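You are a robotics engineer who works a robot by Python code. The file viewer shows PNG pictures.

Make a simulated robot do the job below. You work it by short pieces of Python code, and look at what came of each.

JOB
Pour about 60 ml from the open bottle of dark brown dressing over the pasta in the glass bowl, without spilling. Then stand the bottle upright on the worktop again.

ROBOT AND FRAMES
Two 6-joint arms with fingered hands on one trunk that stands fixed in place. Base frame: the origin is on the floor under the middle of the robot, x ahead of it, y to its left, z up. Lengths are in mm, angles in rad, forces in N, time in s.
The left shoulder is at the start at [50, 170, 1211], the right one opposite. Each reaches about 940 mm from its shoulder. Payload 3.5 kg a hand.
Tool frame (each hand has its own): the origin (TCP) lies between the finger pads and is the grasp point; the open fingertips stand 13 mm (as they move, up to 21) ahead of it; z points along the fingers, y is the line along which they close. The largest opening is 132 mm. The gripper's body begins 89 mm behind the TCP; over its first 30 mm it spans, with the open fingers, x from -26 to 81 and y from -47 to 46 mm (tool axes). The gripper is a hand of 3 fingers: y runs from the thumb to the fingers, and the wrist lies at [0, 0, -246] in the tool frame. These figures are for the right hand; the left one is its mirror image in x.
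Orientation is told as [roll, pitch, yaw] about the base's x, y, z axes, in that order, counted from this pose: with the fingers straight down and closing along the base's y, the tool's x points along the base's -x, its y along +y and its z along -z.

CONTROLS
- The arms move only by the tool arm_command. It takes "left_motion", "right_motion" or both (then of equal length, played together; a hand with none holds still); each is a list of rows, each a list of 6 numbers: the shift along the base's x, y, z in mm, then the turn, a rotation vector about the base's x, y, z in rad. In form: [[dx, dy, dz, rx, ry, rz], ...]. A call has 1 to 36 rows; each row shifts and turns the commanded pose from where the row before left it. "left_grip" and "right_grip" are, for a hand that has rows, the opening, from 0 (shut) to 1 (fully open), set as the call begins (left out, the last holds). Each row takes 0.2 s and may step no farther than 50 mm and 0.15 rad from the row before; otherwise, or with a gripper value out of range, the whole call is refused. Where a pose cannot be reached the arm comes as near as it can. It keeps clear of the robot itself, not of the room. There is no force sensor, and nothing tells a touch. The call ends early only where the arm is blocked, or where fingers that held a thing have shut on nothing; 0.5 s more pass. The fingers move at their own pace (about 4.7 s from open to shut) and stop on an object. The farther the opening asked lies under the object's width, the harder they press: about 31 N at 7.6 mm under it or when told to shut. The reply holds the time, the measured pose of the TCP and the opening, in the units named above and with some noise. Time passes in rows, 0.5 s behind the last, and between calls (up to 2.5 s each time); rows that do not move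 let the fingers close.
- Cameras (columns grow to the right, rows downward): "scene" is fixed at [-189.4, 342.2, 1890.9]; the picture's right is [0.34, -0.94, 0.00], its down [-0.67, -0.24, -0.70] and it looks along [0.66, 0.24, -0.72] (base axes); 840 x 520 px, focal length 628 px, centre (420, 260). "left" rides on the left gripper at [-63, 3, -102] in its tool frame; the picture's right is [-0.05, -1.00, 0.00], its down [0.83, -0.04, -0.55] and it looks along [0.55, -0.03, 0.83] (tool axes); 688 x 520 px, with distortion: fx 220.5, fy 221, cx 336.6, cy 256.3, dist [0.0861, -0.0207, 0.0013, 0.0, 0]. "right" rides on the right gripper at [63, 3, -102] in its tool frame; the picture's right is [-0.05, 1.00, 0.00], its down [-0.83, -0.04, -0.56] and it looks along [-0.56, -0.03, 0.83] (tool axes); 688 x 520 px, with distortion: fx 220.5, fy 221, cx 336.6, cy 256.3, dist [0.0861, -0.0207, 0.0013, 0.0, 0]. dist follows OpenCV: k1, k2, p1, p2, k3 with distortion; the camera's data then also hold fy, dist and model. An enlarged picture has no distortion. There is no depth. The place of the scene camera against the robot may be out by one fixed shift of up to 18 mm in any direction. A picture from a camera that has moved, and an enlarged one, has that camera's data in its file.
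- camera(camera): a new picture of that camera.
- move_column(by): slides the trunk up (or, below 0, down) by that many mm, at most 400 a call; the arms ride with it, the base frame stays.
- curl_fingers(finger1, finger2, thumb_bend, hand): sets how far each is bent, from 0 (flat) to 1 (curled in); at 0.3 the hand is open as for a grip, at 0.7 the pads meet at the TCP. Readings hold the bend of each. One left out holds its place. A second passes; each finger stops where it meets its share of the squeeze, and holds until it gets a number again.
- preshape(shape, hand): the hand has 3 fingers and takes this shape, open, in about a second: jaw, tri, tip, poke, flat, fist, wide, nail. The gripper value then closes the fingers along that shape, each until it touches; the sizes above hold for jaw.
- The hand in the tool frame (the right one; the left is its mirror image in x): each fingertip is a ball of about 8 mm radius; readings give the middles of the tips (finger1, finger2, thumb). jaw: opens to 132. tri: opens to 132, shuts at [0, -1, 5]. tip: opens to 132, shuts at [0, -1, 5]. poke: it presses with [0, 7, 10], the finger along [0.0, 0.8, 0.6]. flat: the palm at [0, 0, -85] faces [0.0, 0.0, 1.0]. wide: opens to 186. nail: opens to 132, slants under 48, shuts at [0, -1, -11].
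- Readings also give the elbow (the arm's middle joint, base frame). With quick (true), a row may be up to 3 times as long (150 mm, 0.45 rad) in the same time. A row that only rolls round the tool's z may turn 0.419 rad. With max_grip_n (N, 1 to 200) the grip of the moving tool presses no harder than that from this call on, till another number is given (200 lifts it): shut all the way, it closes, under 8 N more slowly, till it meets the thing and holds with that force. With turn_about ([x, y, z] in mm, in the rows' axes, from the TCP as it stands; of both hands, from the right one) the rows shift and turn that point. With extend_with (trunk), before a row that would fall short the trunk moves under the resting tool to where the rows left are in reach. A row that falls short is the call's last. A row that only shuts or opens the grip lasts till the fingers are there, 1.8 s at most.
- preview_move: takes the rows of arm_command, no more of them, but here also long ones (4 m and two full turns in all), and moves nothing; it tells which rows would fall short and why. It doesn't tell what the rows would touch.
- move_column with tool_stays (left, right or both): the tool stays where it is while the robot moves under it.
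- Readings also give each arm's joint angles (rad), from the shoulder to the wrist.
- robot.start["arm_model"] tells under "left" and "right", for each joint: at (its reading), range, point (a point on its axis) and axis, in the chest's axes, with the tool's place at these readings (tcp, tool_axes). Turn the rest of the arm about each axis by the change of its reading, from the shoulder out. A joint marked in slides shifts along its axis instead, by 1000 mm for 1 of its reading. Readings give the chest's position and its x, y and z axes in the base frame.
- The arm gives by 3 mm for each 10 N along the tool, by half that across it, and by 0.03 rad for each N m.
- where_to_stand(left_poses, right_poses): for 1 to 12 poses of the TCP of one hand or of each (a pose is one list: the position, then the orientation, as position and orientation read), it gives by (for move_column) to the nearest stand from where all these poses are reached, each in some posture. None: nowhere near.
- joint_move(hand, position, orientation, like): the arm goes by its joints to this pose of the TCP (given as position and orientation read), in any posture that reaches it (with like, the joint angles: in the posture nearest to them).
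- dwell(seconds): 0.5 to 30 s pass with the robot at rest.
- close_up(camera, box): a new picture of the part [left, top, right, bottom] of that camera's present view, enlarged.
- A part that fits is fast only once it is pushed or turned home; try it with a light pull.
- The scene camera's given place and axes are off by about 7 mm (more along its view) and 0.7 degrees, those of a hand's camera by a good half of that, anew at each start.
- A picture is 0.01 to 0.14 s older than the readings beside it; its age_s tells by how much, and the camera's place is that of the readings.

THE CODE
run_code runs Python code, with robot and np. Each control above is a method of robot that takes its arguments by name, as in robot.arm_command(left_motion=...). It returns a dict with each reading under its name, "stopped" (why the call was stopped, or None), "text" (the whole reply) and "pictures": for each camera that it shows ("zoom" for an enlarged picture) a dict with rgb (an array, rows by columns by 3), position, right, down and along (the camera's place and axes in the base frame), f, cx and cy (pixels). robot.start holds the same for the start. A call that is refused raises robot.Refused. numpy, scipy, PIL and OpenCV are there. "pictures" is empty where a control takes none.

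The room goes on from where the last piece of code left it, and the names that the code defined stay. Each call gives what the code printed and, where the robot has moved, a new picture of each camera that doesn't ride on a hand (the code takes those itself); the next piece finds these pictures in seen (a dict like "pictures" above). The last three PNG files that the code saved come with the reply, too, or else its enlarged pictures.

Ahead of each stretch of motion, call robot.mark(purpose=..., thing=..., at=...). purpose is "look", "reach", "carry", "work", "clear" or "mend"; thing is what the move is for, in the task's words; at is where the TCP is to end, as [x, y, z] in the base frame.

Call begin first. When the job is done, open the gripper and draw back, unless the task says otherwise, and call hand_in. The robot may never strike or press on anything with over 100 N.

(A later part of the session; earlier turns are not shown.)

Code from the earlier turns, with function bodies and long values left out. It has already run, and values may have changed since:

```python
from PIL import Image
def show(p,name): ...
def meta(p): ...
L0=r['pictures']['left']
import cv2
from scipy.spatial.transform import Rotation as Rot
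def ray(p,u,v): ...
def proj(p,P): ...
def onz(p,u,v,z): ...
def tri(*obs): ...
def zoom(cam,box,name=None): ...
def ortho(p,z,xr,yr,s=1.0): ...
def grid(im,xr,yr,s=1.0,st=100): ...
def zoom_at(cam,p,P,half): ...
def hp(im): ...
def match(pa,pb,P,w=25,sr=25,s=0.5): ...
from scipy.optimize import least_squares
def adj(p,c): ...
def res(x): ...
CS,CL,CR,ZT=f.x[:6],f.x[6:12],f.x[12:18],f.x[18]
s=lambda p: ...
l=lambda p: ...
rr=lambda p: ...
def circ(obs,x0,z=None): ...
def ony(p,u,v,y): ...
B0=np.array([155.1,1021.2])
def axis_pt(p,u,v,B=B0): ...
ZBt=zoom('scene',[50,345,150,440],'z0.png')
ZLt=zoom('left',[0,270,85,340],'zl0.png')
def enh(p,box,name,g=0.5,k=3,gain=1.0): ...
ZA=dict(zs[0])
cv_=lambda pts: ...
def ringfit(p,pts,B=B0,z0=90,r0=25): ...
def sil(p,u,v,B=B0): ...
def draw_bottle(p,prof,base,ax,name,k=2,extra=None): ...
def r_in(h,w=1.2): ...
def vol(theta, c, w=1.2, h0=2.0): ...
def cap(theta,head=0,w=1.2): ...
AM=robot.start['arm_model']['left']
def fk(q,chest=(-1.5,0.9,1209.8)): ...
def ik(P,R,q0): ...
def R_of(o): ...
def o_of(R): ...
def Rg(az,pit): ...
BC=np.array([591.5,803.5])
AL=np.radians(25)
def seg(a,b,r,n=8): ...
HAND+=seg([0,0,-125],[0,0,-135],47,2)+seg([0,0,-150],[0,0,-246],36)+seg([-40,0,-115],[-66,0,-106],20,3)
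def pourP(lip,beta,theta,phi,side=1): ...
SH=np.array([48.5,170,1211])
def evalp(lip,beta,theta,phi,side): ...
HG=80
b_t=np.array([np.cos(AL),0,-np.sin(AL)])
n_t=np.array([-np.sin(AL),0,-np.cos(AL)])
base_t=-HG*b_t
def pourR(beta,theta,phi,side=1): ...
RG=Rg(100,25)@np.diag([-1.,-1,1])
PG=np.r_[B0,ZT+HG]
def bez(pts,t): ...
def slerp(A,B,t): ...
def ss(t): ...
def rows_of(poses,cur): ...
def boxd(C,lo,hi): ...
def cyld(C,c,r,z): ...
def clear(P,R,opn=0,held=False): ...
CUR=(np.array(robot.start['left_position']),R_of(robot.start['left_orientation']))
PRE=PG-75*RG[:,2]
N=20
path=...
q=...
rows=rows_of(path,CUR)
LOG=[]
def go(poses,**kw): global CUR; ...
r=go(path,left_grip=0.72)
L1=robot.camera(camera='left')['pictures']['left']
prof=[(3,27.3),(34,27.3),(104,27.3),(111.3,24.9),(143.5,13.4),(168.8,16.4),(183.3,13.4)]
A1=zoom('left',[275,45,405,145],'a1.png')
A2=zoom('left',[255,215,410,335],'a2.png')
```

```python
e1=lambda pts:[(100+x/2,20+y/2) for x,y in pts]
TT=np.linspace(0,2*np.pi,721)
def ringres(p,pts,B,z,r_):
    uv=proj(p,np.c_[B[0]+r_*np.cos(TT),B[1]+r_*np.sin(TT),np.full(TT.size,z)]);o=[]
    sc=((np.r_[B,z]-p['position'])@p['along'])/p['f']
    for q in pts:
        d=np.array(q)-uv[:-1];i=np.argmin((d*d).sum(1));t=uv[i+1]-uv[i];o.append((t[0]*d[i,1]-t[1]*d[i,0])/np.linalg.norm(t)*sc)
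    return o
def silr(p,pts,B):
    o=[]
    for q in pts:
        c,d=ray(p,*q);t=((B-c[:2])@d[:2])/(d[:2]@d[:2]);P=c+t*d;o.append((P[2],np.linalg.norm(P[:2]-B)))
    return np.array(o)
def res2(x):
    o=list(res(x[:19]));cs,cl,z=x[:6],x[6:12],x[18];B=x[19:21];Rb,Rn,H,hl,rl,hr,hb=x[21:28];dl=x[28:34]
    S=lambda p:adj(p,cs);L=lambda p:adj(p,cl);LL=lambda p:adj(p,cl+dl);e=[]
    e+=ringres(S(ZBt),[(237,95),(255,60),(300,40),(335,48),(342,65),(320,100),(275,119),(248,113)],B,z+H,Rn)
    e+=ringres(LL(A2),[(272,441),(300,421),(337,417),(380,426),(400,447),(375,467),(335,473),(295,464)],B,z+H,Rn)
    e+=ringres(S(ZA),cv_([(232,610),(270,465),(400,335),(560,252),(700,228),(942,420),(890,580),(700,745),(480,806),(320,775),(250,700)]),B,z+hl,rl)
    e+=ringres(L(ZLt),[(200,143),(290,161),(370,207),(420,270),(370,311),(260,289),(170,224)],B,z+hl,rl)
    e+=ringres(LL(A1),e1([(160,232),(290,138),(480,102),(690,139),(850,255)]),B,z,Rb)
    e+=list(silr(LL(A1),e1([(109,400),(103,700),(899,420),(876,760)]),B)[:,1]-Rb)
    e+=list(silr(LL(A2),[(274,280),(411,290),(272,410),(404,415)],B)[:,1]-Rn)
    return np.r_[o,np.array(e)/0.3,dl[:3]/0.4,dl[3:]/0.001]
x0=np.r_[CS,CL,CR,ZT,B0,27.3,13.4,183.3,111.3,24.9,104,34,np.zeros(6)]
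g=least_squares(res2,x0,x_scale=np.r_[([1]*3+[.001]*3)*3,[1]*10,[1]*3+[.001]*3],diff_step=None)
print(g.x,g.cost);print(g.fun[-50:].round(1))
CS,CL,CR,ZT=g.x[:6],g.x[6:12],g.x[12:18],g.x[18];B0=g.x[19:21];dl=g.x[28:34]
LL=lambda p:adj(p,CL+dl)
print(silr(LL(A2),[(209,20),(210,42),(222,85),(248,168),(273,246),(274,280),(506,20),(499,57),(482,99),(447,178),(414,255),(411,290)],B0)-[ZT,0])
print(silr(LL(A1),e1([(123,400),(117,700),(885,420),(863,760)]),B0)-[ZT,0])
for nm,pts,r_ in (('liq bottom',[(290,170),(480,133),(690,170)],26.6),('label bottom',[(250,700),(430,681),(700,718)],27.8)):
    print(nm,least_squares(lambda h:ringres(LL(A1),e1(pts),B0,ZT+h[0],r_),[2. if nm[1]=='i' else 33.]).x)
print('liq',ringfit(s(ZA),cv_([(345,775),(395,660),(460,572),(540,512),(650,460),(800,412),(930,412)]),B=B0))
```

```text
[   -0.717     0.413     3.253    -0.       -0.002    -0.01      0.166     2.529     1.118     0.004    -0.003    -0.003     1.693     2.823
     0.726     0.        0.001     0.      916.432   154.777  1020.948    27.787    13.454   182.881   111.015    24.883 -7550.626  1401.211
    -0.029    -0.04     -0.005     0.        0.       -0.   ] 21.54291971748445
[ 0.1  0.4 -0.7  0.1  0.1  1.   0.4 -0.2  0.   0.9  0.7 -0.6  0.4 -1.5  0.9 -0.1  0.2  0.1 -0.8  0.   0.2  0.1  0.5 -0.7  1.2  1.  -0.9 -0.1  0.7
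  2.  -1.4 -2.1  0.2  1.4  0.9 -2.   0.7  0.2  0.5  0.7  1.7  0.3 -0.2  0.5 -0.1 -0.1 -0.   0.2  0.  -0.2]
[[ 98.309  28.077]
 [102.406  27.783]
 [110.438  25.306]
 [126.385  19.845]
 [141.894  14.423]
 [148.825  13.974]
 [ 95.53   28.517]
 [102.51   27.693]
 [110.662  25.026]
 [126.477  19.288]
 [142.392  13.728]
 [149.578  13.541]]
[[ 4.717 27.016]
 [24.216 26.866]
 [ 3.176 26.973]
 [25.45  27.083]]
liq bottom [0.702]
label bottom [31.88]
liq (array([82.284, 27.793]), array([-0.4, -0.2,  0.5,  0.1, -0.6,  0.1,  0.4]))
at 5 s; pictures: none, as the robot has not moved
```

```python
CUR=(np.array(r['left_position']),CUR[1])
PG=np.r_[B0,ZT+HG]
robot.mark(purpose='reach',thing='open bottle of dark brown dressing',at=[float(x) for x in PG])
P0=CUR[0].copy()
r=go([(P0+(PG-P0)*ss(t),RG) for t in np.arange(1,7)/6])
r=go([CUR],left_grip=0.0,max_grip_n=18)
print(r['text'])
L2=robot.camera(camera='left')['pictures']['left']
prof=[(0,27.7),(32,27.7),(102.4,27.7),(111,24.9),(143,13.7),(182.9,13.5)]
draw_bottle(l(L2),prof,[*B0,ZT],[0,0,1],'d1.png')
zoom('scene',[40,335,220,455],'z0.png');
```

```text
t 6.9 stopped None pos [156.4, 1020.3, 997.2] err [ 1.623 -0.648  0.768] [ 0.     0.001 -0.   ] open 91.7 q [1.344, 1.405, 0.0, 0.236, -0.906, -0.469, -0.545] chest [-1.7, 1.3, 1209.8]
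t 9.5 stopped None pos [156.4, 1020.5, 997.4] err [ 1.623 -0.448  0.968] [0.    0.001 0.   ] open 47.3 q [1.344, 1.405, 0.0, 0.236, -0.904, -0.469, -0.545] chest [-1.7, 1.3, 1209.8]
time: 9.5
left_position: [156.4, 1020.5, 997.4]
left_orientation: [-0.001, 1.135, -1.397]
left_opening: 47.3
left_shape: jaw
left_bend: [0.56, 0.57, 0.55]
left_fingertips: [[-11.2, 29.9, 5.9], [11.7, 30.3, 5.1], [-0.7, -33.7, 4.1]]
left_joint angles: [1.344, 1.405, 0.0, 0.236, -0.904, -0.469, -0.545]
left_elbow: [171.2, 703.5, 1120.1]
right_position: [610.9, 90.9, 1237.6]
right_orientation: [0.0, -0.002, -0.001]
right_opening: 131.9
right_shape: jaw
right_bend: [0.3, 0.3, 0.3]
right_fingertips: [[12.1, 74.8, 4.9], [-12.7, 74.5, 4.5], [0.2, -75.5, 3.9]]
right_joint angles: [-0.433, 1.99, 0.0, 0.257, 0.0, -1.988, -1.136]
right_elbow: [526.5, 49.2, 1447.7]
left joints allow a turn about the tool's z of: [2.443, -3.491]
trunk travel left (down, up): [-696.0, 14.0]
chest position: [-1.7, 1.3, 1209.8]
chest axes: [[1.0, 0.0, 0.0001], [0.0, 1.0, -0.0011], [-0.0001, 0.0011, 1.0]]
at 10 s; pictures: scene, d1.png, z0.png
```

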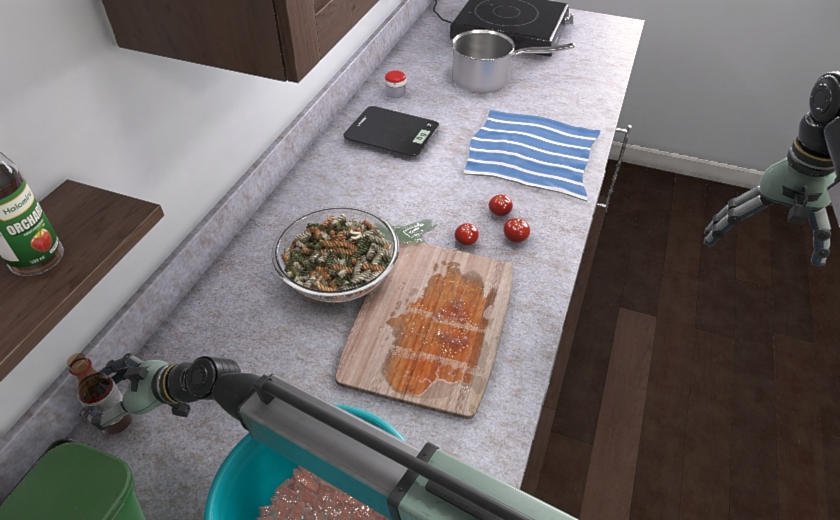

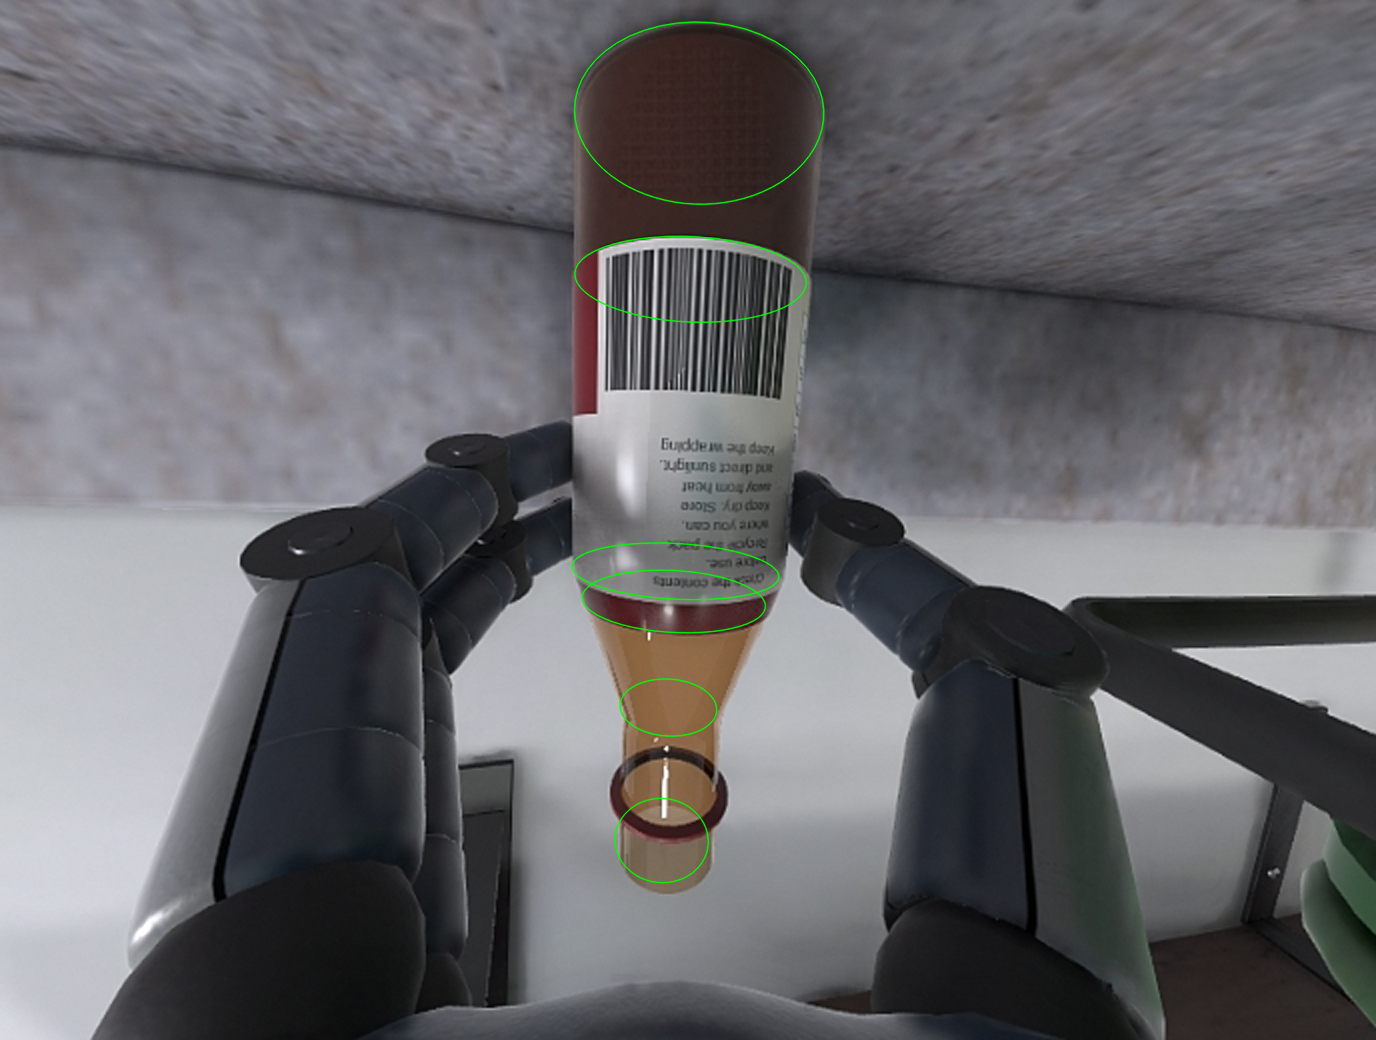

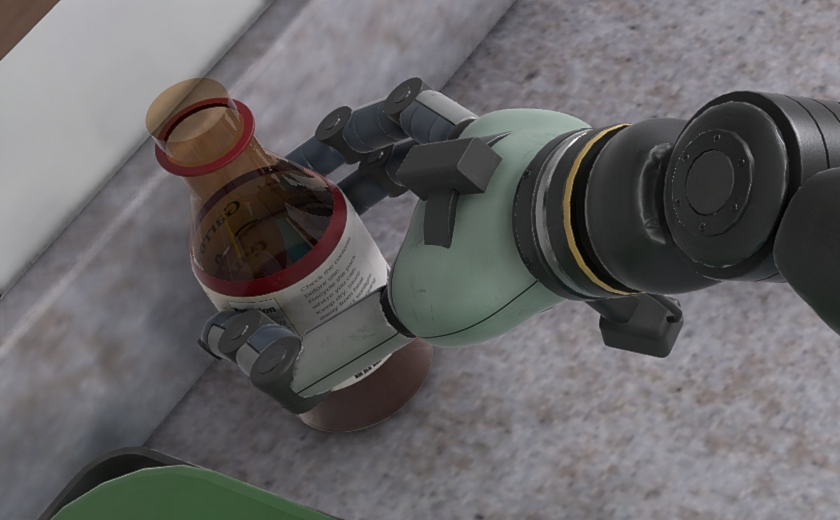

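```python
G1=zoom('left',[230,170,450,335],'g1.png')
G2=zoom('left',[225,290,445,455],'g2.png')
ZA2=zoom('scene',[70,362,122,410]);enh(ZA2,(100,0,740,520),'e0.png',g=0.7,k=2,gain=3);
```

```text
at 10 s; pictures: g1.png, g2.png, e0.png
```

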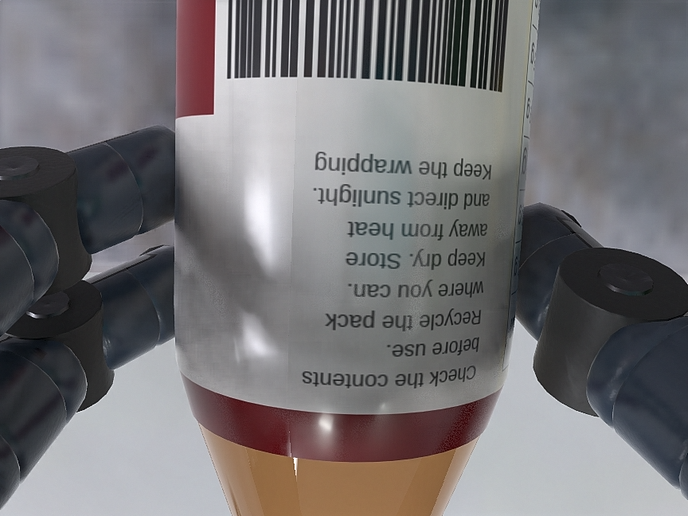

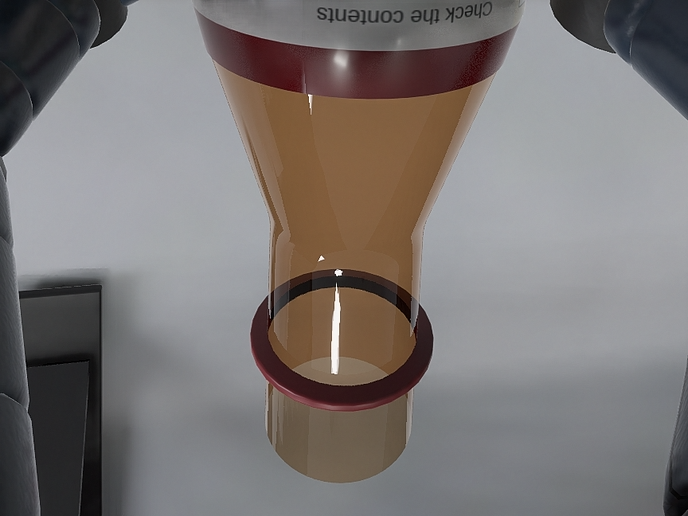

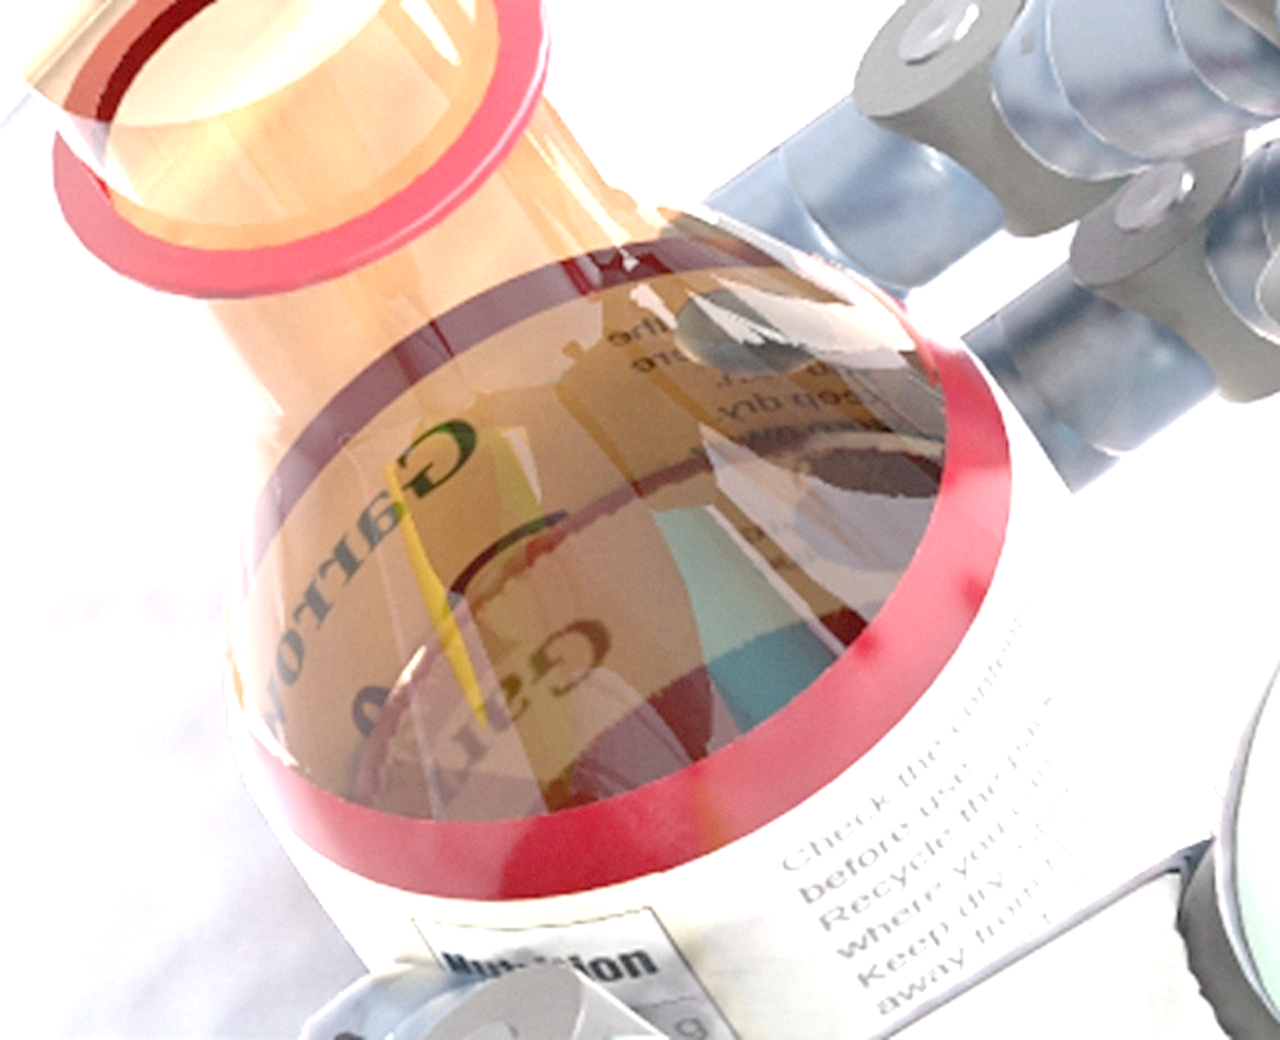

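```python
def toolcam(p):
    q=dict(p);q['position']=np.array([-63.,3,-102]);q['right'],q['down'],q['along']=TC_AX
    q['position']=TC_P;return adj(q,CL)
ps=[];ax=[]
for rr_,p in ((robot.start,L0),(LOG[0],L1),(LOG[2],L2)):
    R=R_of(rr_['left_orientation']);ps.append(R.T@(p['position']-np.array(rr_['left_position'])));ax.append([R.T@p[k] for k in('right','down','along')])
TC_P=np.mean(ps,0);TC_AX=np.mean(ax,0);print(ps,TC_AX)
def onx(p,u,v,x):
    o,d=ray(p,u,v);return o+d*(x-o[0])/d[0]
print('DIP',onx(toolcam(L2),233,226,-22),'PIP',onx(toolcam(L2),160,270,-23))
def bframe(x):
    Rb=Rot.from_rotvec(x[3:6]).as_matrix()@RB0
    return x[:3],Rb
RB0=np.stack([n_t,np.cross(b_t,n_t),b_t],1)
def bcam(p,x):
    q=toolcam(p);o,Rb=bframe(x);q['position']=Rb.T@(q['position']-o)
    for k in('right','down','along'): q[k]=Rb.T@q[k]
    return q
O2=np.zeros(2)
def rb(x):
    e=ringres(bcam(G2,x),[(265,420),(285,460),(338,483),(390,463),(411,425),(338,358),(310,363),(370,365)],O2,182.9,13.5)
    e+=ringres(bcam(G2,x),[(225,68),(280,90),(360,98),(430,91),(480,77)],O2,111,24.95)
    e+=ringres(bcam(L2,x),[(u/2-.25,v/2-.25) for u,v in[(600,55),(695,22),(790,53)]],O2,0,27.7)
    e+=ringres(bcam(L2,x),[(u/2-.25,v/2-.25) for u,v in[(620,243),(690,237),(770,253)]],O2,31.9,27.9)
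    e+=list(silr(bcam(G1,x),[(176,10),(175,340),(541,10),(513,350)],O2)[:,1]-28.1)
    return np.r_[e,x[3:6]@b_t*1000]
gb=least_squares(rb,np.r_[base_t,0,0,0],x_scale=[1,1,1,.01,.01,.01]);XB=gb.x;print(XB,base_t,gb.fun.round(2))
def setb(x):
    global base_t,b_t,n_t
    base_t,Rb=bframe(x);b_t=Rb[:,2];n_t=Rb[:,0]
setb(XB);Rm=R_of(LOG[2]['left_orientation']);print('world base',np.array(LOG[2]['left_position'])+Rm@base_t,'axis',Rm@b_t)
```

```text
[array([ -63.603,    4.4  , -103.136]), array([ -61.851,    4.242, -102.745]), array([ -61.843,    3.281, -101.778])] [[-0.053 -0.999 -0.001]
 [ 0.831 -0.044 -0.554]
 [ 0.553 -0.03   0.832]]
DIP [-22.     39.619 -29.01 ] PIP [-23.     45.967 -57.148]
[-73.132  -0.347  34.043  -0.004   0.014  -0.009] [-72.505  -0.     33.809] [-0.12  0.04 -0.31  0.16 -0.01  0.13  0.25  0.14  0.14 -0.05  0.25  0.74  0.59  0.46  0.38  0.06 -0.22 -0.46 -1.04  0.14 -0.17  0.88  0.51 -0.  ]
world base [ 156.026 1020.424  916.733] axis [-0.007 -0.016  1.   ]
at 10 s; pictures: none, as the robot has not moved
```

```python
HAND=[]
for x,sg in((12,1),(-12,1),(0,-1)):
    HAND+=seg([x,sg*31,5],[x,sg*42,-29],9.5)+seg([x,sg*42,-29],[x,sg*50,-57],11.5)+seg([x,sg*50,-57],[x,sg*35,-100],13)
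HAND+=seg([0,0,-125],[0,0,-135],47,2)+seg([0,0,-150],[0,0,-246],36)+seg([-40,0,-115],[-66,0,-106],20,3)+seg([40,0,-115],[55,0,-106],20,3)
BETA,PHI=-28,18
dB=np.array([np.cos(np.radians(BETA)),np.sin(np.radians(BETA))]);LIPXY=BC-32*dB
for th in (50,60,65,70,75,80,83,86,89):
    for z in range(1020,1200,2):
        P,R,_,_=pourP(np.r_[LIPXY,z],BETA,th,PHI)
        if clear(P,R,held=True)['glass']>=14:print(th,z,P.round(),ik(P,R,[.9,1.5,0,.25,-.8,-.5,-1.8]).round(2));break
def lipz(th): return np.interp(th,[50,60,70,80,86,90],[1140,1110,1084,1060,1048,1042])
def pp(th): return pourP(np.r_[LIPXY,lipz(th)],BETA,th,PHI)[:2]
PGRASP=CUR
PE,RE=pp(65)
N=24;path=[(bez([CUR[0],CUR[0]+[0,-10,75],[260,910,1090],PE+[-60,15,15],PE],ss(t)),slerp(CUR[1],RE,ss((t-0.2)/0.8))) for t in np.arange(1,N+1)/N]
q=np.array(r['left_joint angles'])
for P,R in path:
    q=ik(P,R,q);print(P.round(),(P+R@(base_t+183*b_t)).round(),round(np.degrees(np.arccos((R@b_t)[2]))),q.round(2),clear(P,R,held=True))
rows=rows_of(path,CUR);print(np.linalg.norm(np.array(rows)[:,:3],axis=1).max(),np.linalg.norm(np.array(rows)[:,3:],axis=1).max())
print(robot.preview_move(left_motion=rows_of(path+[pp(t) for t in (75,82,90)],CUR))['text'])
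```

```text
50 1120 [ 488.  860. 1063.] [ 0.91  1.53  0.    0.19 -0.58 -0.57 -1.89]
60 1106 [ 480.  864. 1065.] [ 0.89  1.51  0.    0.2  -0.77 -0.61 -1.87]
65 1098 [ 477.  865. 1065.] [ 0.88  1.51  0.    0.2  -0.86 -0.62 -1.87]
70 1088 [ 475.  866. 1064.] [ 0.87  1.49  0.    0.2  -0.95 -0.64 -1.86]
75 1078 [ 473.  867. 1063.] [ 0.86  1.48  0.    0.2  -1.04 -0.66 -1.85]
80 1070 [ 473.  868. 1064.] [ 0.85  1.47  0.    0.2  -1.13 -0.68 -1.85]
83 1066 [ 472.  868. 1065.] [ 0.85  1.46  0.    0.2  -1.18 -0.69 -1.85]
86 1062 [ 472.  868. 1066.] [ 0.84  1.46  0.    0.21 -1.22 -0.7  -1.85]
89 1060 [ 473.  867. 1070.] [ 0.83  1.46  0.    0.21 -1.27 -0.72 -1.86]
[ 155. 1021.  998.] [ 153. 1018. 1100.] 1 [ 1.34  1.4   0.    0.24 -0.9  -0.47 -0.55] {'top': 0, 'teal': 32, 'glass': 244, 'bin': 49, 'shelf': 157, 'wall': 33, 'cab': 408}
[ 155. 1020. 1002.] [ 153. 1017. 1105.] 1 [ 1.34  1.41  0.    0.23 -0.89 -0.47 -0.56] {'top': 4, 'teal': 36, 'glass': 246, 'bin': 49, 'shelf': 153, 'wall': 34, 'cab': 404}
[ 156. 1018. 1009.] [ 154. 1015. 1111.] 1 [ 1.34  1.42  0.    0.23 -0.88 -0.48 -0.57] {'top': 11, 'teal': 42, 'glass': 247, 'bin': 50, 'shelf': 146, 'wall': 36, 'cab': 399}
[ 158. 1015. 1017.] [ 156. 1012. 1119.] 1 [ 1.34  1.43  0.    0.23 -0.87 -0.49 -0.58] {'top': 19, 'teal': 49, 'glass': 248, 'bin': 52, 'shelf': 138, 'wall': 39, 'cab': 392}
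[ 162. 1010. 1026.] [ 161. 1008. 1128.] 1 [ 1.33  1.44  0.    0.22 -0.86 -0.5  -0.59] {'top': 28, 'teal': 57, 'glass': 248, 'bin': 57, 'shelf': 129, 'wall': 44, 'cab': 383}
[ 169. 1004. 1035.] [ 169. 1001. 1138.] 1 [ 1.32  1.46  0.    0.22 -0.85 -0.52 -0.61] {'top': 37, 'teal': 65, 'glass': 247, 'bin': 63, 'shelf': 120, 'wall': 50, 'cab': 372}
[ 179.  995. 1045.] [ 182.  992. 1147.] 2 [ 1.3   1.47  0.    0.21 -0.86 -0.53 -0.64] {'top': 46, 'teal': 73, 'glass': 239, 'bin': 73, 'shelf': 111, 'wall': 59, 'cab': 360}
[ 193.  984. 1053.] [ 200.  981. 1155.] 5 [ 1.28  1.48  0.    0.2  -0.86 -0.54 -0.69] {'top': 54, 'teal': 79, 'glass': 229, 'bin': 86, 'shelf': 104, 'wall': 70, 'cab': 347}
[ 210.  972. 1061.] [ 223.  969. 1162.] 8 [ 1.25  1.49  0.    0.19 -0.88 -0.55 -0.74] {'top': 61, 'teal': 85, 'glass': 213, 'bin': 102, 'shelf': 100, 'wall': 81, 'cab': 334}
[ 231.  959. 1067.] [ 250.  955. 1167.] 12 [ 1.22  1.49  0.    0.18 -0.9  -0.56 -0.79] {'top': 66, 'teal': 89, 'glass': 192, 'bin': 122, 'shelf': 99, 'wall': 94, 'cab': 320}
[ 254.  945. 1072.] [ 281.  940. 1170.] 16 [ 1.18  1.5   0.    0.18 -0.92 -0.57 -0.86] {'top': 71, 'teal': 87, 'glass': 170, 'bin': 146, 'shelf': 95, 'wall': 107, 'cab': 307}
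[ 280.  932. 1075.] [ 315.  925. 1171.] 21 [ 1.14  1.5   0.    0.17 -0.93 -0.58 -0.93] {'top': 74, 'teal': 87, 'glass': 146, 'bin': 172, 'shelf': 94, 'wall': 119, 'cab': 294}
[ 307.  919. 1077.] [ 350.  910. 1170.] 26 [ 1.1   1.5   0.    0.17 -0.95 -0.59 -1.  ] {'top': 77, 'teal': 91, 'glass': 122, 'bin': 196, 'shelf': 96, 'wall': 131, 'cab': 284}
[ 334.  908. 1078.] [ 385.  895. 1166.] 31 [ 1.06  1.5   0.    0.17 -0.96 -0.6  -1.09] {'top': 79, 'teal': 97, 'glass': 100, 'bin': 219, 'shelf': 109, 'wall': 140, 'cab': 274}
[ 361.  898. 1077.] [ 418.  882. 1161.] 36 [ 1.02  1.5   0.    0.17 -0.97 -0.61 -1.18] {'top': 81, 'teal': 104, 'glass': 79, 'bin': 242, 'shelf': 133, 'wall': 147, 'cab': 267}
[ 386.  890. 1076.] [ 449.  869. 1154.] 41 [ 0.98  1.5   0.    0.17 -0.96 -0.61 -1.28] {'top': 83, 'teal': 107, 'glass': 61, 'bin': 262, 'shelf': 145, 'wall': 153, 'cab': 261}
[ 408.  883. 1074.] [ 477.  858. 1146.] 46 [ 0.96  1.5   0.    0.18 -0.96 -0.62 -1.38] {'top': 85, 'teal': 110, 'glass': 47, 'bin': 278, 'shelf': 151, 'wall': 157, 'cab': 256}
[ 428.  877. 1072.] [ 501.  849. 1138.] 51 [ 0.93  1.5   0.    0.18 -0.94 -0.62 -1.49] {'top': 86, 'teal': 114, 'glass': 37, 'bin': 292, 'shelf': 159, 'wall': 159, 'cab': 253}
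[ 444.  873. 1070.] [ 520.  841. 1131.] 55 [ 0.92  1.5   0.    0.19 -0.93 -0.62 -1.58] {'top': 88, 'teal': 117, 'glass': 28, 'bin': 303, 'shelf': 168, 'wall': 160, 'cab': 250}
[ 456.  870. 1068.] [ 535.  834. 1124.] 58 [ 0.9   1.5   0.    0.19 -0.91 -0.62 -1.67] {'top': 89, 'teal': 119, 'glass': 22, 'bin': 312, 'shelf': 176, 'wall': 160, 'cab': 248}
[ 466.  868. 1067.] [ 545.  828. 1117.] 61 [ 0.89  1.5   0.    0.19 -0.89 -0.62 -1.75] {'top': 91, 'teal': 121, 'glass': 19, 'bin': 318, 'shelf': 184, 'wall': 160, 'cab': 247}
[ 472.  866. 1065.] [ 553.  825. 1113.] 63 [ 0.89  1.5   0.    0.2  -0.87 -0.62 -1.81] {'top': 92, 'teal': 122, 'glass': 16, 'bin': 323, 'shelf': 189, 'wall': 160, 'cab': 245}
[ 476.  865. 1064.] [ 557.  822. 1110.] 65 [ 0.89  1.5   0.    0.2  -0.86 -0.62 -1.85] {'top': 93, 'teal': 123, 'glass': 15, 'bin': 325, 'shelf': 193, 'wall': 160, 'cab': 245}
[ 477.  865. 1064.] [ 558.  821. 1109.] 65 [ 0.88  1.51  0.    0.2  -0.86 -0.62 -1.87] {'top': 93, 'teal': 123, 'glass': 14, 'bin': 326, 'shelf': 194, 'wall': 159, 'cab': 245}
29.81734544391533 0.11456200402311559
every row is in reach
left fingertips at the last pose, as now bent (base frame): [[457.0, 865.0, 1026.0], [481.0, 863.0, 1022.0], [479.0, 880.0, 1085.0]]
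at 10 s; pictures: scene
```

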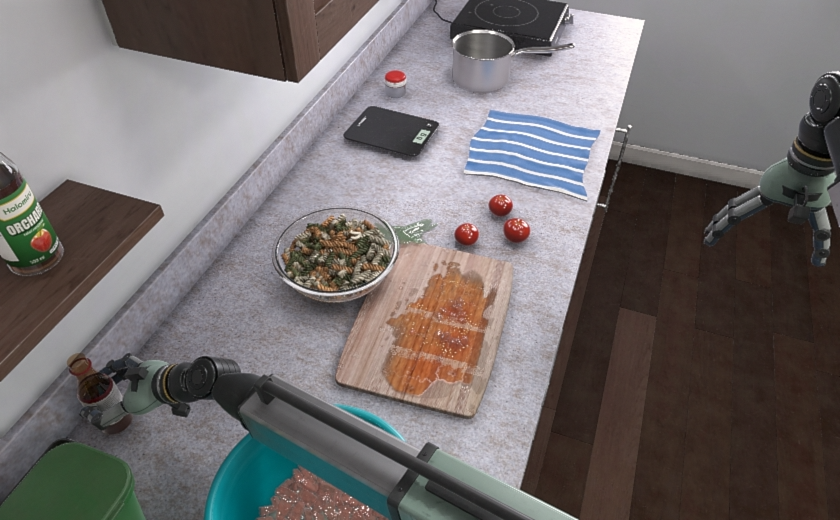

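```python
G0=zoom('left',[235,0,455,165])
def lipz(th): return np.interp(th,[50,60,65,70,75,80,83,86,90],[1122,1106,1098,1089,1079,1070,1066,1062,1059])
PE,RE=pp(65)
N=24;path=[(bez([CUR[0],CUR[0]+[0,-10,75],[260,910,1090],PE+[-60,15,15],PE],ss(t)),slerp(CUR[1],RE,ss((t-0.2)/0.8))) for t in np.arange(1,N+1)/N]
robot.mark(purpose='carry',thing='open bottle of dark brown dressing',at=[float(x) for x in PE])
r=go(path);print(r['left_fingertips'])
L3=robot.camera(camera='left')['pictures']['left']
draw_bottle(bcam(L3,XB),prof,[0,0,0],[0,0,1],'d1.png')
H0=zoom('left',[235,0,455,165]);H1=zoom('left',[230,170,450,335]);H2=zoom('left',[225,290,445,455],'g2.png')
ZS=zoom('scene',[200,190,420,330],'z0.png')
```

```text
t 14.7 stopped None pos [478.4, 866.3, 1064.4] err [ 1.231  1.145 -0.644] [-0.007 -0.001  0.004] open 47.5 q [0.885, 1.511, 0.0, 0.197, -0.848, -0.63, -1.874] chest [-1.3, 1.3, 1209.8]
[[-11.2, 29.9, 5.9], [11.8, 28.7, 5.2], [-0.7, -33.7, 4.1]]
at 15 s; pictures: scene, d1.png, g2.png, z0.png
```

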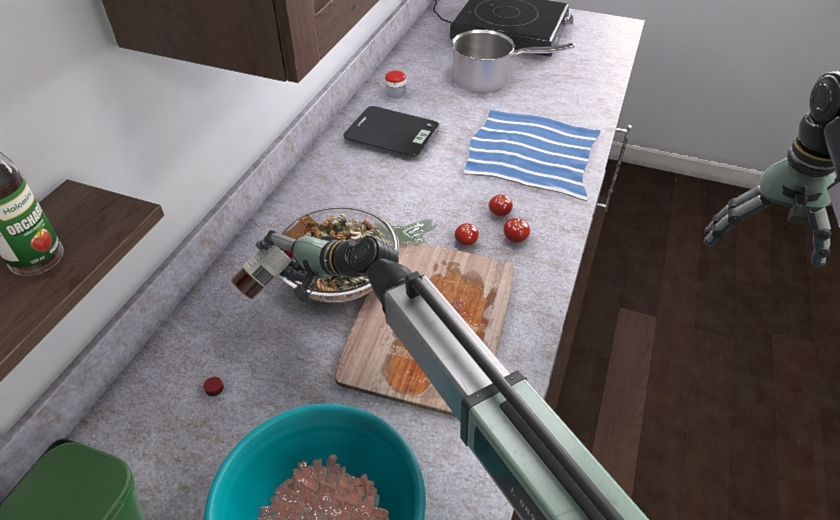

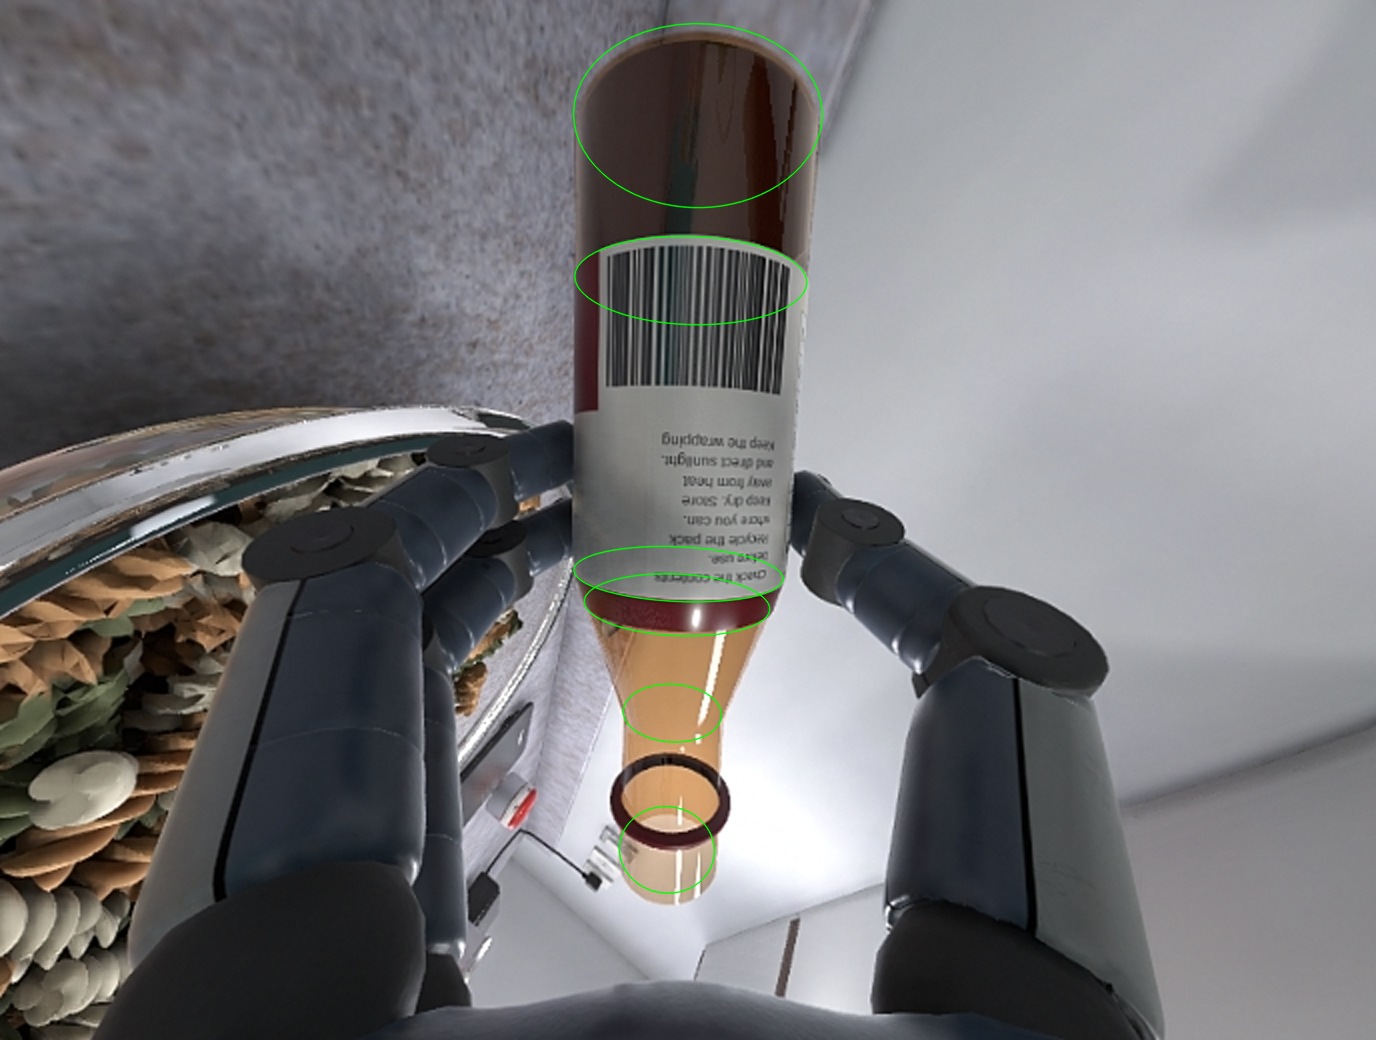

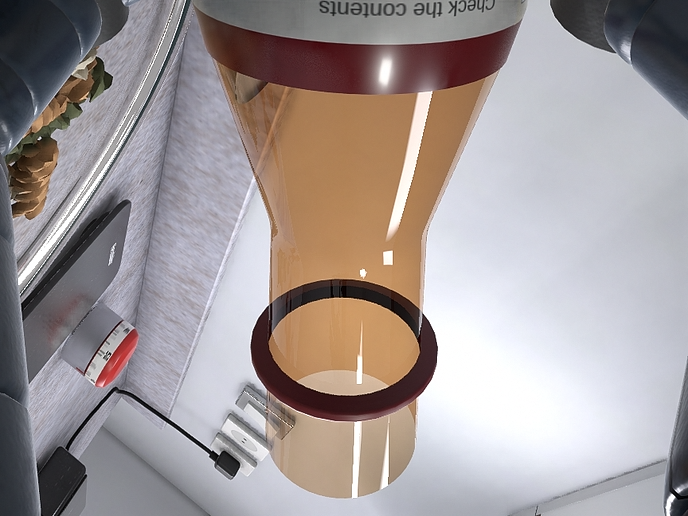

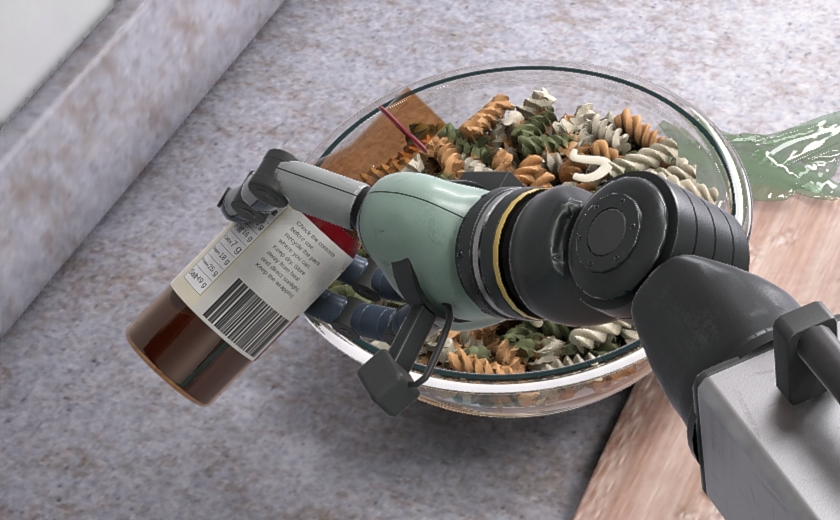

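```python
from scipy.ndimage import map_coordinates,gaussian_filter
def edge_search(im,uv,nr,w):
    t=np.arange(-w,w+.01,.25);out=[]
    for p,n in zip(uv,nr):
        if not(w+3<p[0]<im.shape[1]-w-3 and w+3<p[1]<im.shape[0]-w-3):continue
        tg=np.array([-n[1],n[0]]);pr=0
        for k in(-2,0,2):
            q=p+np.outer(t,n)+k*tg;pr=pr+np.stack([map_coordinates(im[...,c],[q[:,1],q[:,0]],order=1) for c in range(3)],1)/3
        gr=np.linalg.norm(pr[4:]-pr[:-4],axis=1);i=np.argmax(gr)
        if gr[i]>5 and 0<i<len(gr)-1:
            lo,hi=max(0,i-4),min(len(gr),i+5);ww=np.maximum(gr[lo:hi]-.6*gr[i],0)
            out.append(p+n*(t[2:-2][lo:hi]@ww/ww.sum()))
    return np.array(out).reshape(-1,2)
FE={'lb':[31.9,28.0,0],'rl':[102.6,27.9,0],'lt':[111,25.1,0],'ring':[167.8,15.2,1.5],'mouth':[182.9,13.5,0]};RS=28.1
def find_edges(p,x,w,keys,cam=bcam):
    q=cam(p,x);im=gaussian_filter(p['rgb'].astype(float),(.8,.8,0));E={}
    a0=np.arctan2(q['position'][1],q['position'][0])
    for k in keys:
        if k=='sil':
            da=np.arccos(RS/np.linalg.norm(q['position'][:2]));hs=np.r_[np.arange(36,60,2),np.arange(90,101,2)];o=[]
            for sg in(1,-1):
                uv=proj(q,np.c_[np.full(hs.size,RS*np.cos(a0+sg*da)),np.full(hs.size,RS*np.sin(a0+sg*da)),hs]);d=uv[-1]-uv[0];d/=np.linalg.norm(d)
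                o.append(edge_search(im,uv,[np.array([-d[1],d[0]])]*len(uv),min(w,5)))
            E[k]=np.vstack(o);continue
        h,r_,tb=FE[k];a=a0+np.radians(np.linspace(-110,110,30) if k=='ring' else np.linspace(-80,80,18) if k=='mouth' else np.linspace(-60,60,20))
        X=lambda a:np.c_[r_*np.cos(a),r_*np.sin(a),np.full(a.size,h)]
        uv=proj(q,X(a));d=proj(q,X(a+1e-3))-uv;d/=np.linalg.norm(d,axis=1)[:,None];n=np.c_[-d[:,1],d[:,0]]
        n*=np.sign(((uv-proj(q,[0,0,h]))*n).sum(1))[:,None]
        uv=uv+n*(tb*q['f']/((X(a)-q['position'])@q['along']))[:,None]
        E[k]=edge_search(im,uv,n,w if k in('ring','mouth') else min(w,7))
    return E
def rays(q,pts):
    d=q['along']+np.outer((pts[:,0]-q['cx'])/q['f'],q['right'])+np.outer((pts[:,1]-q['cy'])/q['f'],q['down'])
    return d/np.linalg.norm(d,axis=1)[:,None]
def edge_res(q,E,FE=FE,RS_=None):
    e=[]
    for k,pts in E.items():
        if len(pts)==0:continue
        d=rays(q,pts);c=q['position']
        if k=='sil': e+=list(np.abs(c[0]*d[:,1]-c[1]*d[:,0])/np.hypot(d[:,0],d[:,1])-(RS_ or RS));continue
        h,r_,tb=FE[k];X=np.c_[r_*np.cos(TT),r_*np.sin(TT),np.full(TT.size,h)]
        if k in('lb','rl','lt'):
            a0=np.arctan2(c[1],c[0]);T2=a0+(TT-np.pi)/2.2;X=np.c_[r_*np.cos(T2),r_*np.sin(T2),np.full(TT.size,h)]
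        uv=proj(q,X);D=pts[:,None]-uv[None,:-1];i=(D*D).sum(2).argmin(1);t=uv[i+1]-uv[i];t/=np.linalg.norm(t,axis=1)[:,None];n=np.c_[-t[:,1],t[:,0]]
        if tb: n*=np.sign(((uv[i]-proj(q,[0,0,h]))*n).sum(1))[:,None]
        e+=list(((pts-uv[i])*n).sum(1)*((X[i]-c)@q['along'])/q['f']-tb)
    return e
KEYS=[['lb','sil'],['sil','rl'],['rl','lt','ring','mouth']]
def track(ps,x,ws=(14,8,4,3)):
    x=x.copy()
    for w in ws:
        Es=[find_edges(p,x,w,k) for p,k in zip(ps,KEYS)]
        fn=lambda y:np.r_[np.concatenate([edge_res(bcam(p,y),E) for p,E in zip(ps,Es)]),y[3:6]@RB0[:,2]*1000]
        g=least_squares(fn,x,x_scale=[1,1,1,.01,.01,.01],loss='soft_l1',f_scale=.1);x=g.x
    return x,Es,np.median(np.abs(g.fun))
XG,EG,m=track([G0,G1,G2],XB);print(XG,m)
XH,EH,m=track([H0,H1,H2],XG,ws=(18,12,8,4,3));print(XH,m)
def state(x,r):
    R=R_of(r['left_orientation']);o,Rb=bframe(x);b=R@Rb[:,2];base=np.array(r['left_position'])+R@o
    up=np.array([0,0,1])-b[2]*b;up/=np.linalg.norm(up)
    return dict(th=np.degrees(np.arccos(b[2])),az=np.degrees(np.arctan2(b[1],b[0])),base=base,lip=base+182.9*b-13*up,g=Rb.T@R.T@np.array([0,0,1.]))
print(state(XG,LOG[2]));print(state(XH,r))
for ps,Es,x in(([G0,G1,G2],EG,XG),([H0,H1,H2],EH,XH)):
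    print([(k,len(v),np.round(np.median(edge_res(bcam(p,x),{k:v})),2),np.round(np.std(edge_res(bcam(p,x),{k:v})),2)) for p,E in zip(ps,Es) for k,v in E.items() if len(v)])
def dots(ps,Es,name):
    ims=[]
    for p,E in zip(ps,Es):
        im=p['rgb'].copy()
        for v in E.values():
            for u in v:cv2.circle(im,tuple(np.round(u).astype(int)),1,(0,255,0),-1)
        ims.append(im[:,130:570])
    Image.fromarray(np.hstack(ims)).save(name)
dots([H0,H1,H2],EH,'t1.png')
```

```text
[-73.392  -0.231  33.2    -0.005  -0.001  -0.01 ] 0.07891685522180711
[-72.51   -0.218  35.521  -0.006   0.029  -0.012] 0.07511086990079917
{'th': np.float64(0.6202298859969544), 'az': np.float64(-173.97338164986456), 'base': array([ 156.293, 1019.583,  916.853]), 'lip': array([ 141.396, 1018.011, 1099.601]), 'g': array([0.001, 0.011, 1.   ])}
{'th': np.float64(64.35338781724009), 'az': np.float64(-28.465217547667358), 'base': array([ 413.691,  900.99 , 1030.803]), 'lip': array([ 563.585,  819.722, 1098.247]), 'g': array([ 0.279, -0.857,  0.433])}
[('lb', 20, np.float64(-0.03), np.float64(0.1)), ('sil', 8, np.float64(0.02), np.float64(0.12)), ('sil', 16, np.float64(0.08), np.float64(0.11)), ('rl', 20, np.float64(-0.03), np.float64(0.1)), ('rl', 20, np.float64(-0.03), np.float64(0.1)), ('lt', 16, np.float64(0.24), np.float64(0.14)), ('ring', 30, np.float64(0.08), np.float64(0.16)), ('mouth', 5, np.float64(-0.01), np.float64(0.18))]
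[('lb', 20, np.float64(-0.05), np.float64(0.07)), ('sil', 8, np.float64(0.05), np.float64(0.05)), ('sil', 18, np.float64(0.14), np.float64(0.19)), ('rl', 20, np.float64(0.0), np.float64(0.06)), ('rl', 20, np.float64(0.0), np.float64(0.06)), ('lt', 14, np.float64(0.24), np.float64(0.13)), ('ring', 30, np.float64(0.17), np.float64(0.16)), ('mouth', 4, np.float64(-0.17), np.float64(0.19))]
at 15 s; pictures: t1.png
```

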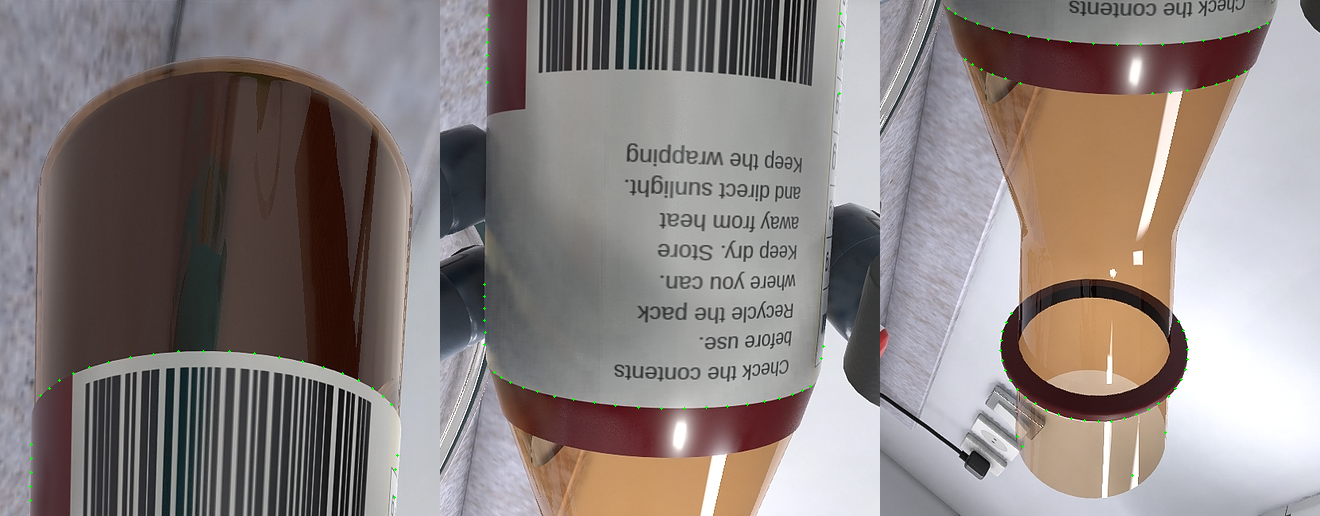

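```python
def rin(h): return np.interp(h,[0,102.5,143.5,182.9],[27.7,27.7,13.7,13.6])-0.9
HS=np.linspace(1.2,182.9,1000)
def vol(theta,c):
    r_=rin(HS);u=np.clip((c-HS*np.cos(theta))/max(np.sin(theta),1e-4),-r_,r_)
    return (r_*r_*(np.pi/2+np.arcsin(u/r_))+u*np.sqrt(r_*r_-u*u)).mean()*(HS[-1]-HS[0])/1000
from scipy.optimize import brentq
def cof(theta,V): return brentq(lambda c:vol(theta,c)-V,-40,190)
def lipc(theta): return 182.9*np.cos(theta)-rin(182.9)*np.sin(theta)
def outline(g,c):
    th=np.arccos(g[2]);e=np.r_[g[:2]/np.hypot(*g[:2]),0];f_=np.cross([0,0,1],e)
    u=(c-HS*np.cos(th))/np.sin(th);r_=rin(HS);ok=np.abs(u)<r_;w=np.sqrt(r_[ok]**2-u[ok]**2)
    C=np.outer(HS[ok],[0,0,1])+np.outer(u[ok],e)
    return C+np.outer(w,f_),C-np.outer(w,f_)
def draw_liq(p,x,st,Vs,name,box=(170,20,490,520),k=2.5,gain=1,gam=1):
    im=(np.clip(p['rgb'][box[1]:box[3],box[0]:box[2]]/255*gain,0,1)**gam*255).astype(np.uint8)
    im=cv2.resize(im,None,fx=k,fy=k,interpolation=cv2.INTER_CUBIC);raw=im.copy()
    for V,col in zip(Vs,[(0,255,0),(0,255,255),(255,0,255),(255,255,0)]):
        for X in outline(st['g'],cof(np.radians(st['th']),V)):
            uv=(proj(bcam(p,x),X)-box[:2]+.5)*k-.5
            cv2.polylines(im,[np.round(uv*16).astype(np.int32)],False,col,1,cv2.LINE_AA,4)
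    Image.fromarray(np.hstack([raw,im])).save(name)
print('V0',vol(0,82.2))
for t in range(78,90): print(t,[round(vol(np.radians(t),lipc(np.radians(t))+hd),1) for hd in(0,1,2,3,4)])
st=state(XH,r)
draw_liq(H2,XH,st,[183,173,193],'q1.png',box=(200,40,360,180),k=4.5)
draw_liq(H0,XH,st,[183,173,193],'q0.png',box=(420,300,560,440),k=4.5,gain=1.5)
```

```text
V0 182.85601325744798
78 [np.float64(218.7), np.float64(225.2), np.float64(231.6), np.float64(237.8), np.float64(243.7)]
79 [np.float64(206.6), np.float64(213.5), np.float64(220.4), np.float64(227.2), np.float64(233.8)]
80 [np.float64(193.6), np.float64(200.8), np.float64(208.0), np.float64(215.2), np.float64(222.2)]
81 [np.float64(180.0), np.float64(187.4), np.float64(194.8), np.float64(202.2), np.float64(209.6)]
82 [np.float64(166.1), np.float64(173.6), np.float64(181.1), np.float64(188.7), np.float64(196.3)]
83 [np.float64(151.9), np.float64(159.4), np.float64(167.0), np.float64(174.7), np.float64(182.4)]
84 [np.float64(137.5), np.float64(145.1), np.float64(152.7), np.float64(160.5), np.float64(168.2)]
85 [np.float64(123.2), np.float64(130.7), np.float64(138.3), np.float64(146.0), np.float64(153.8)]
86 [np.float64(109.0), np.float64(116.3), np.float64(123.9), np.float64(131.6), np.float64(139.3)]
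87 [np.float64(94.9), np.float64(102.2), np.float64(109.6), np.float64(117.2), np.float64(124.9)]
88 [np.float64(81.2), np.float64(88.2), np.float64(95.5), np.float64(102.9), np.float64(110.5)]
89 [np.float64(68.0), np.float64(74.7), np.float64(81.7), np.float64(89.0), np.float64(96.4)]
at 15 s; pictures: q1.png, q0.png
```

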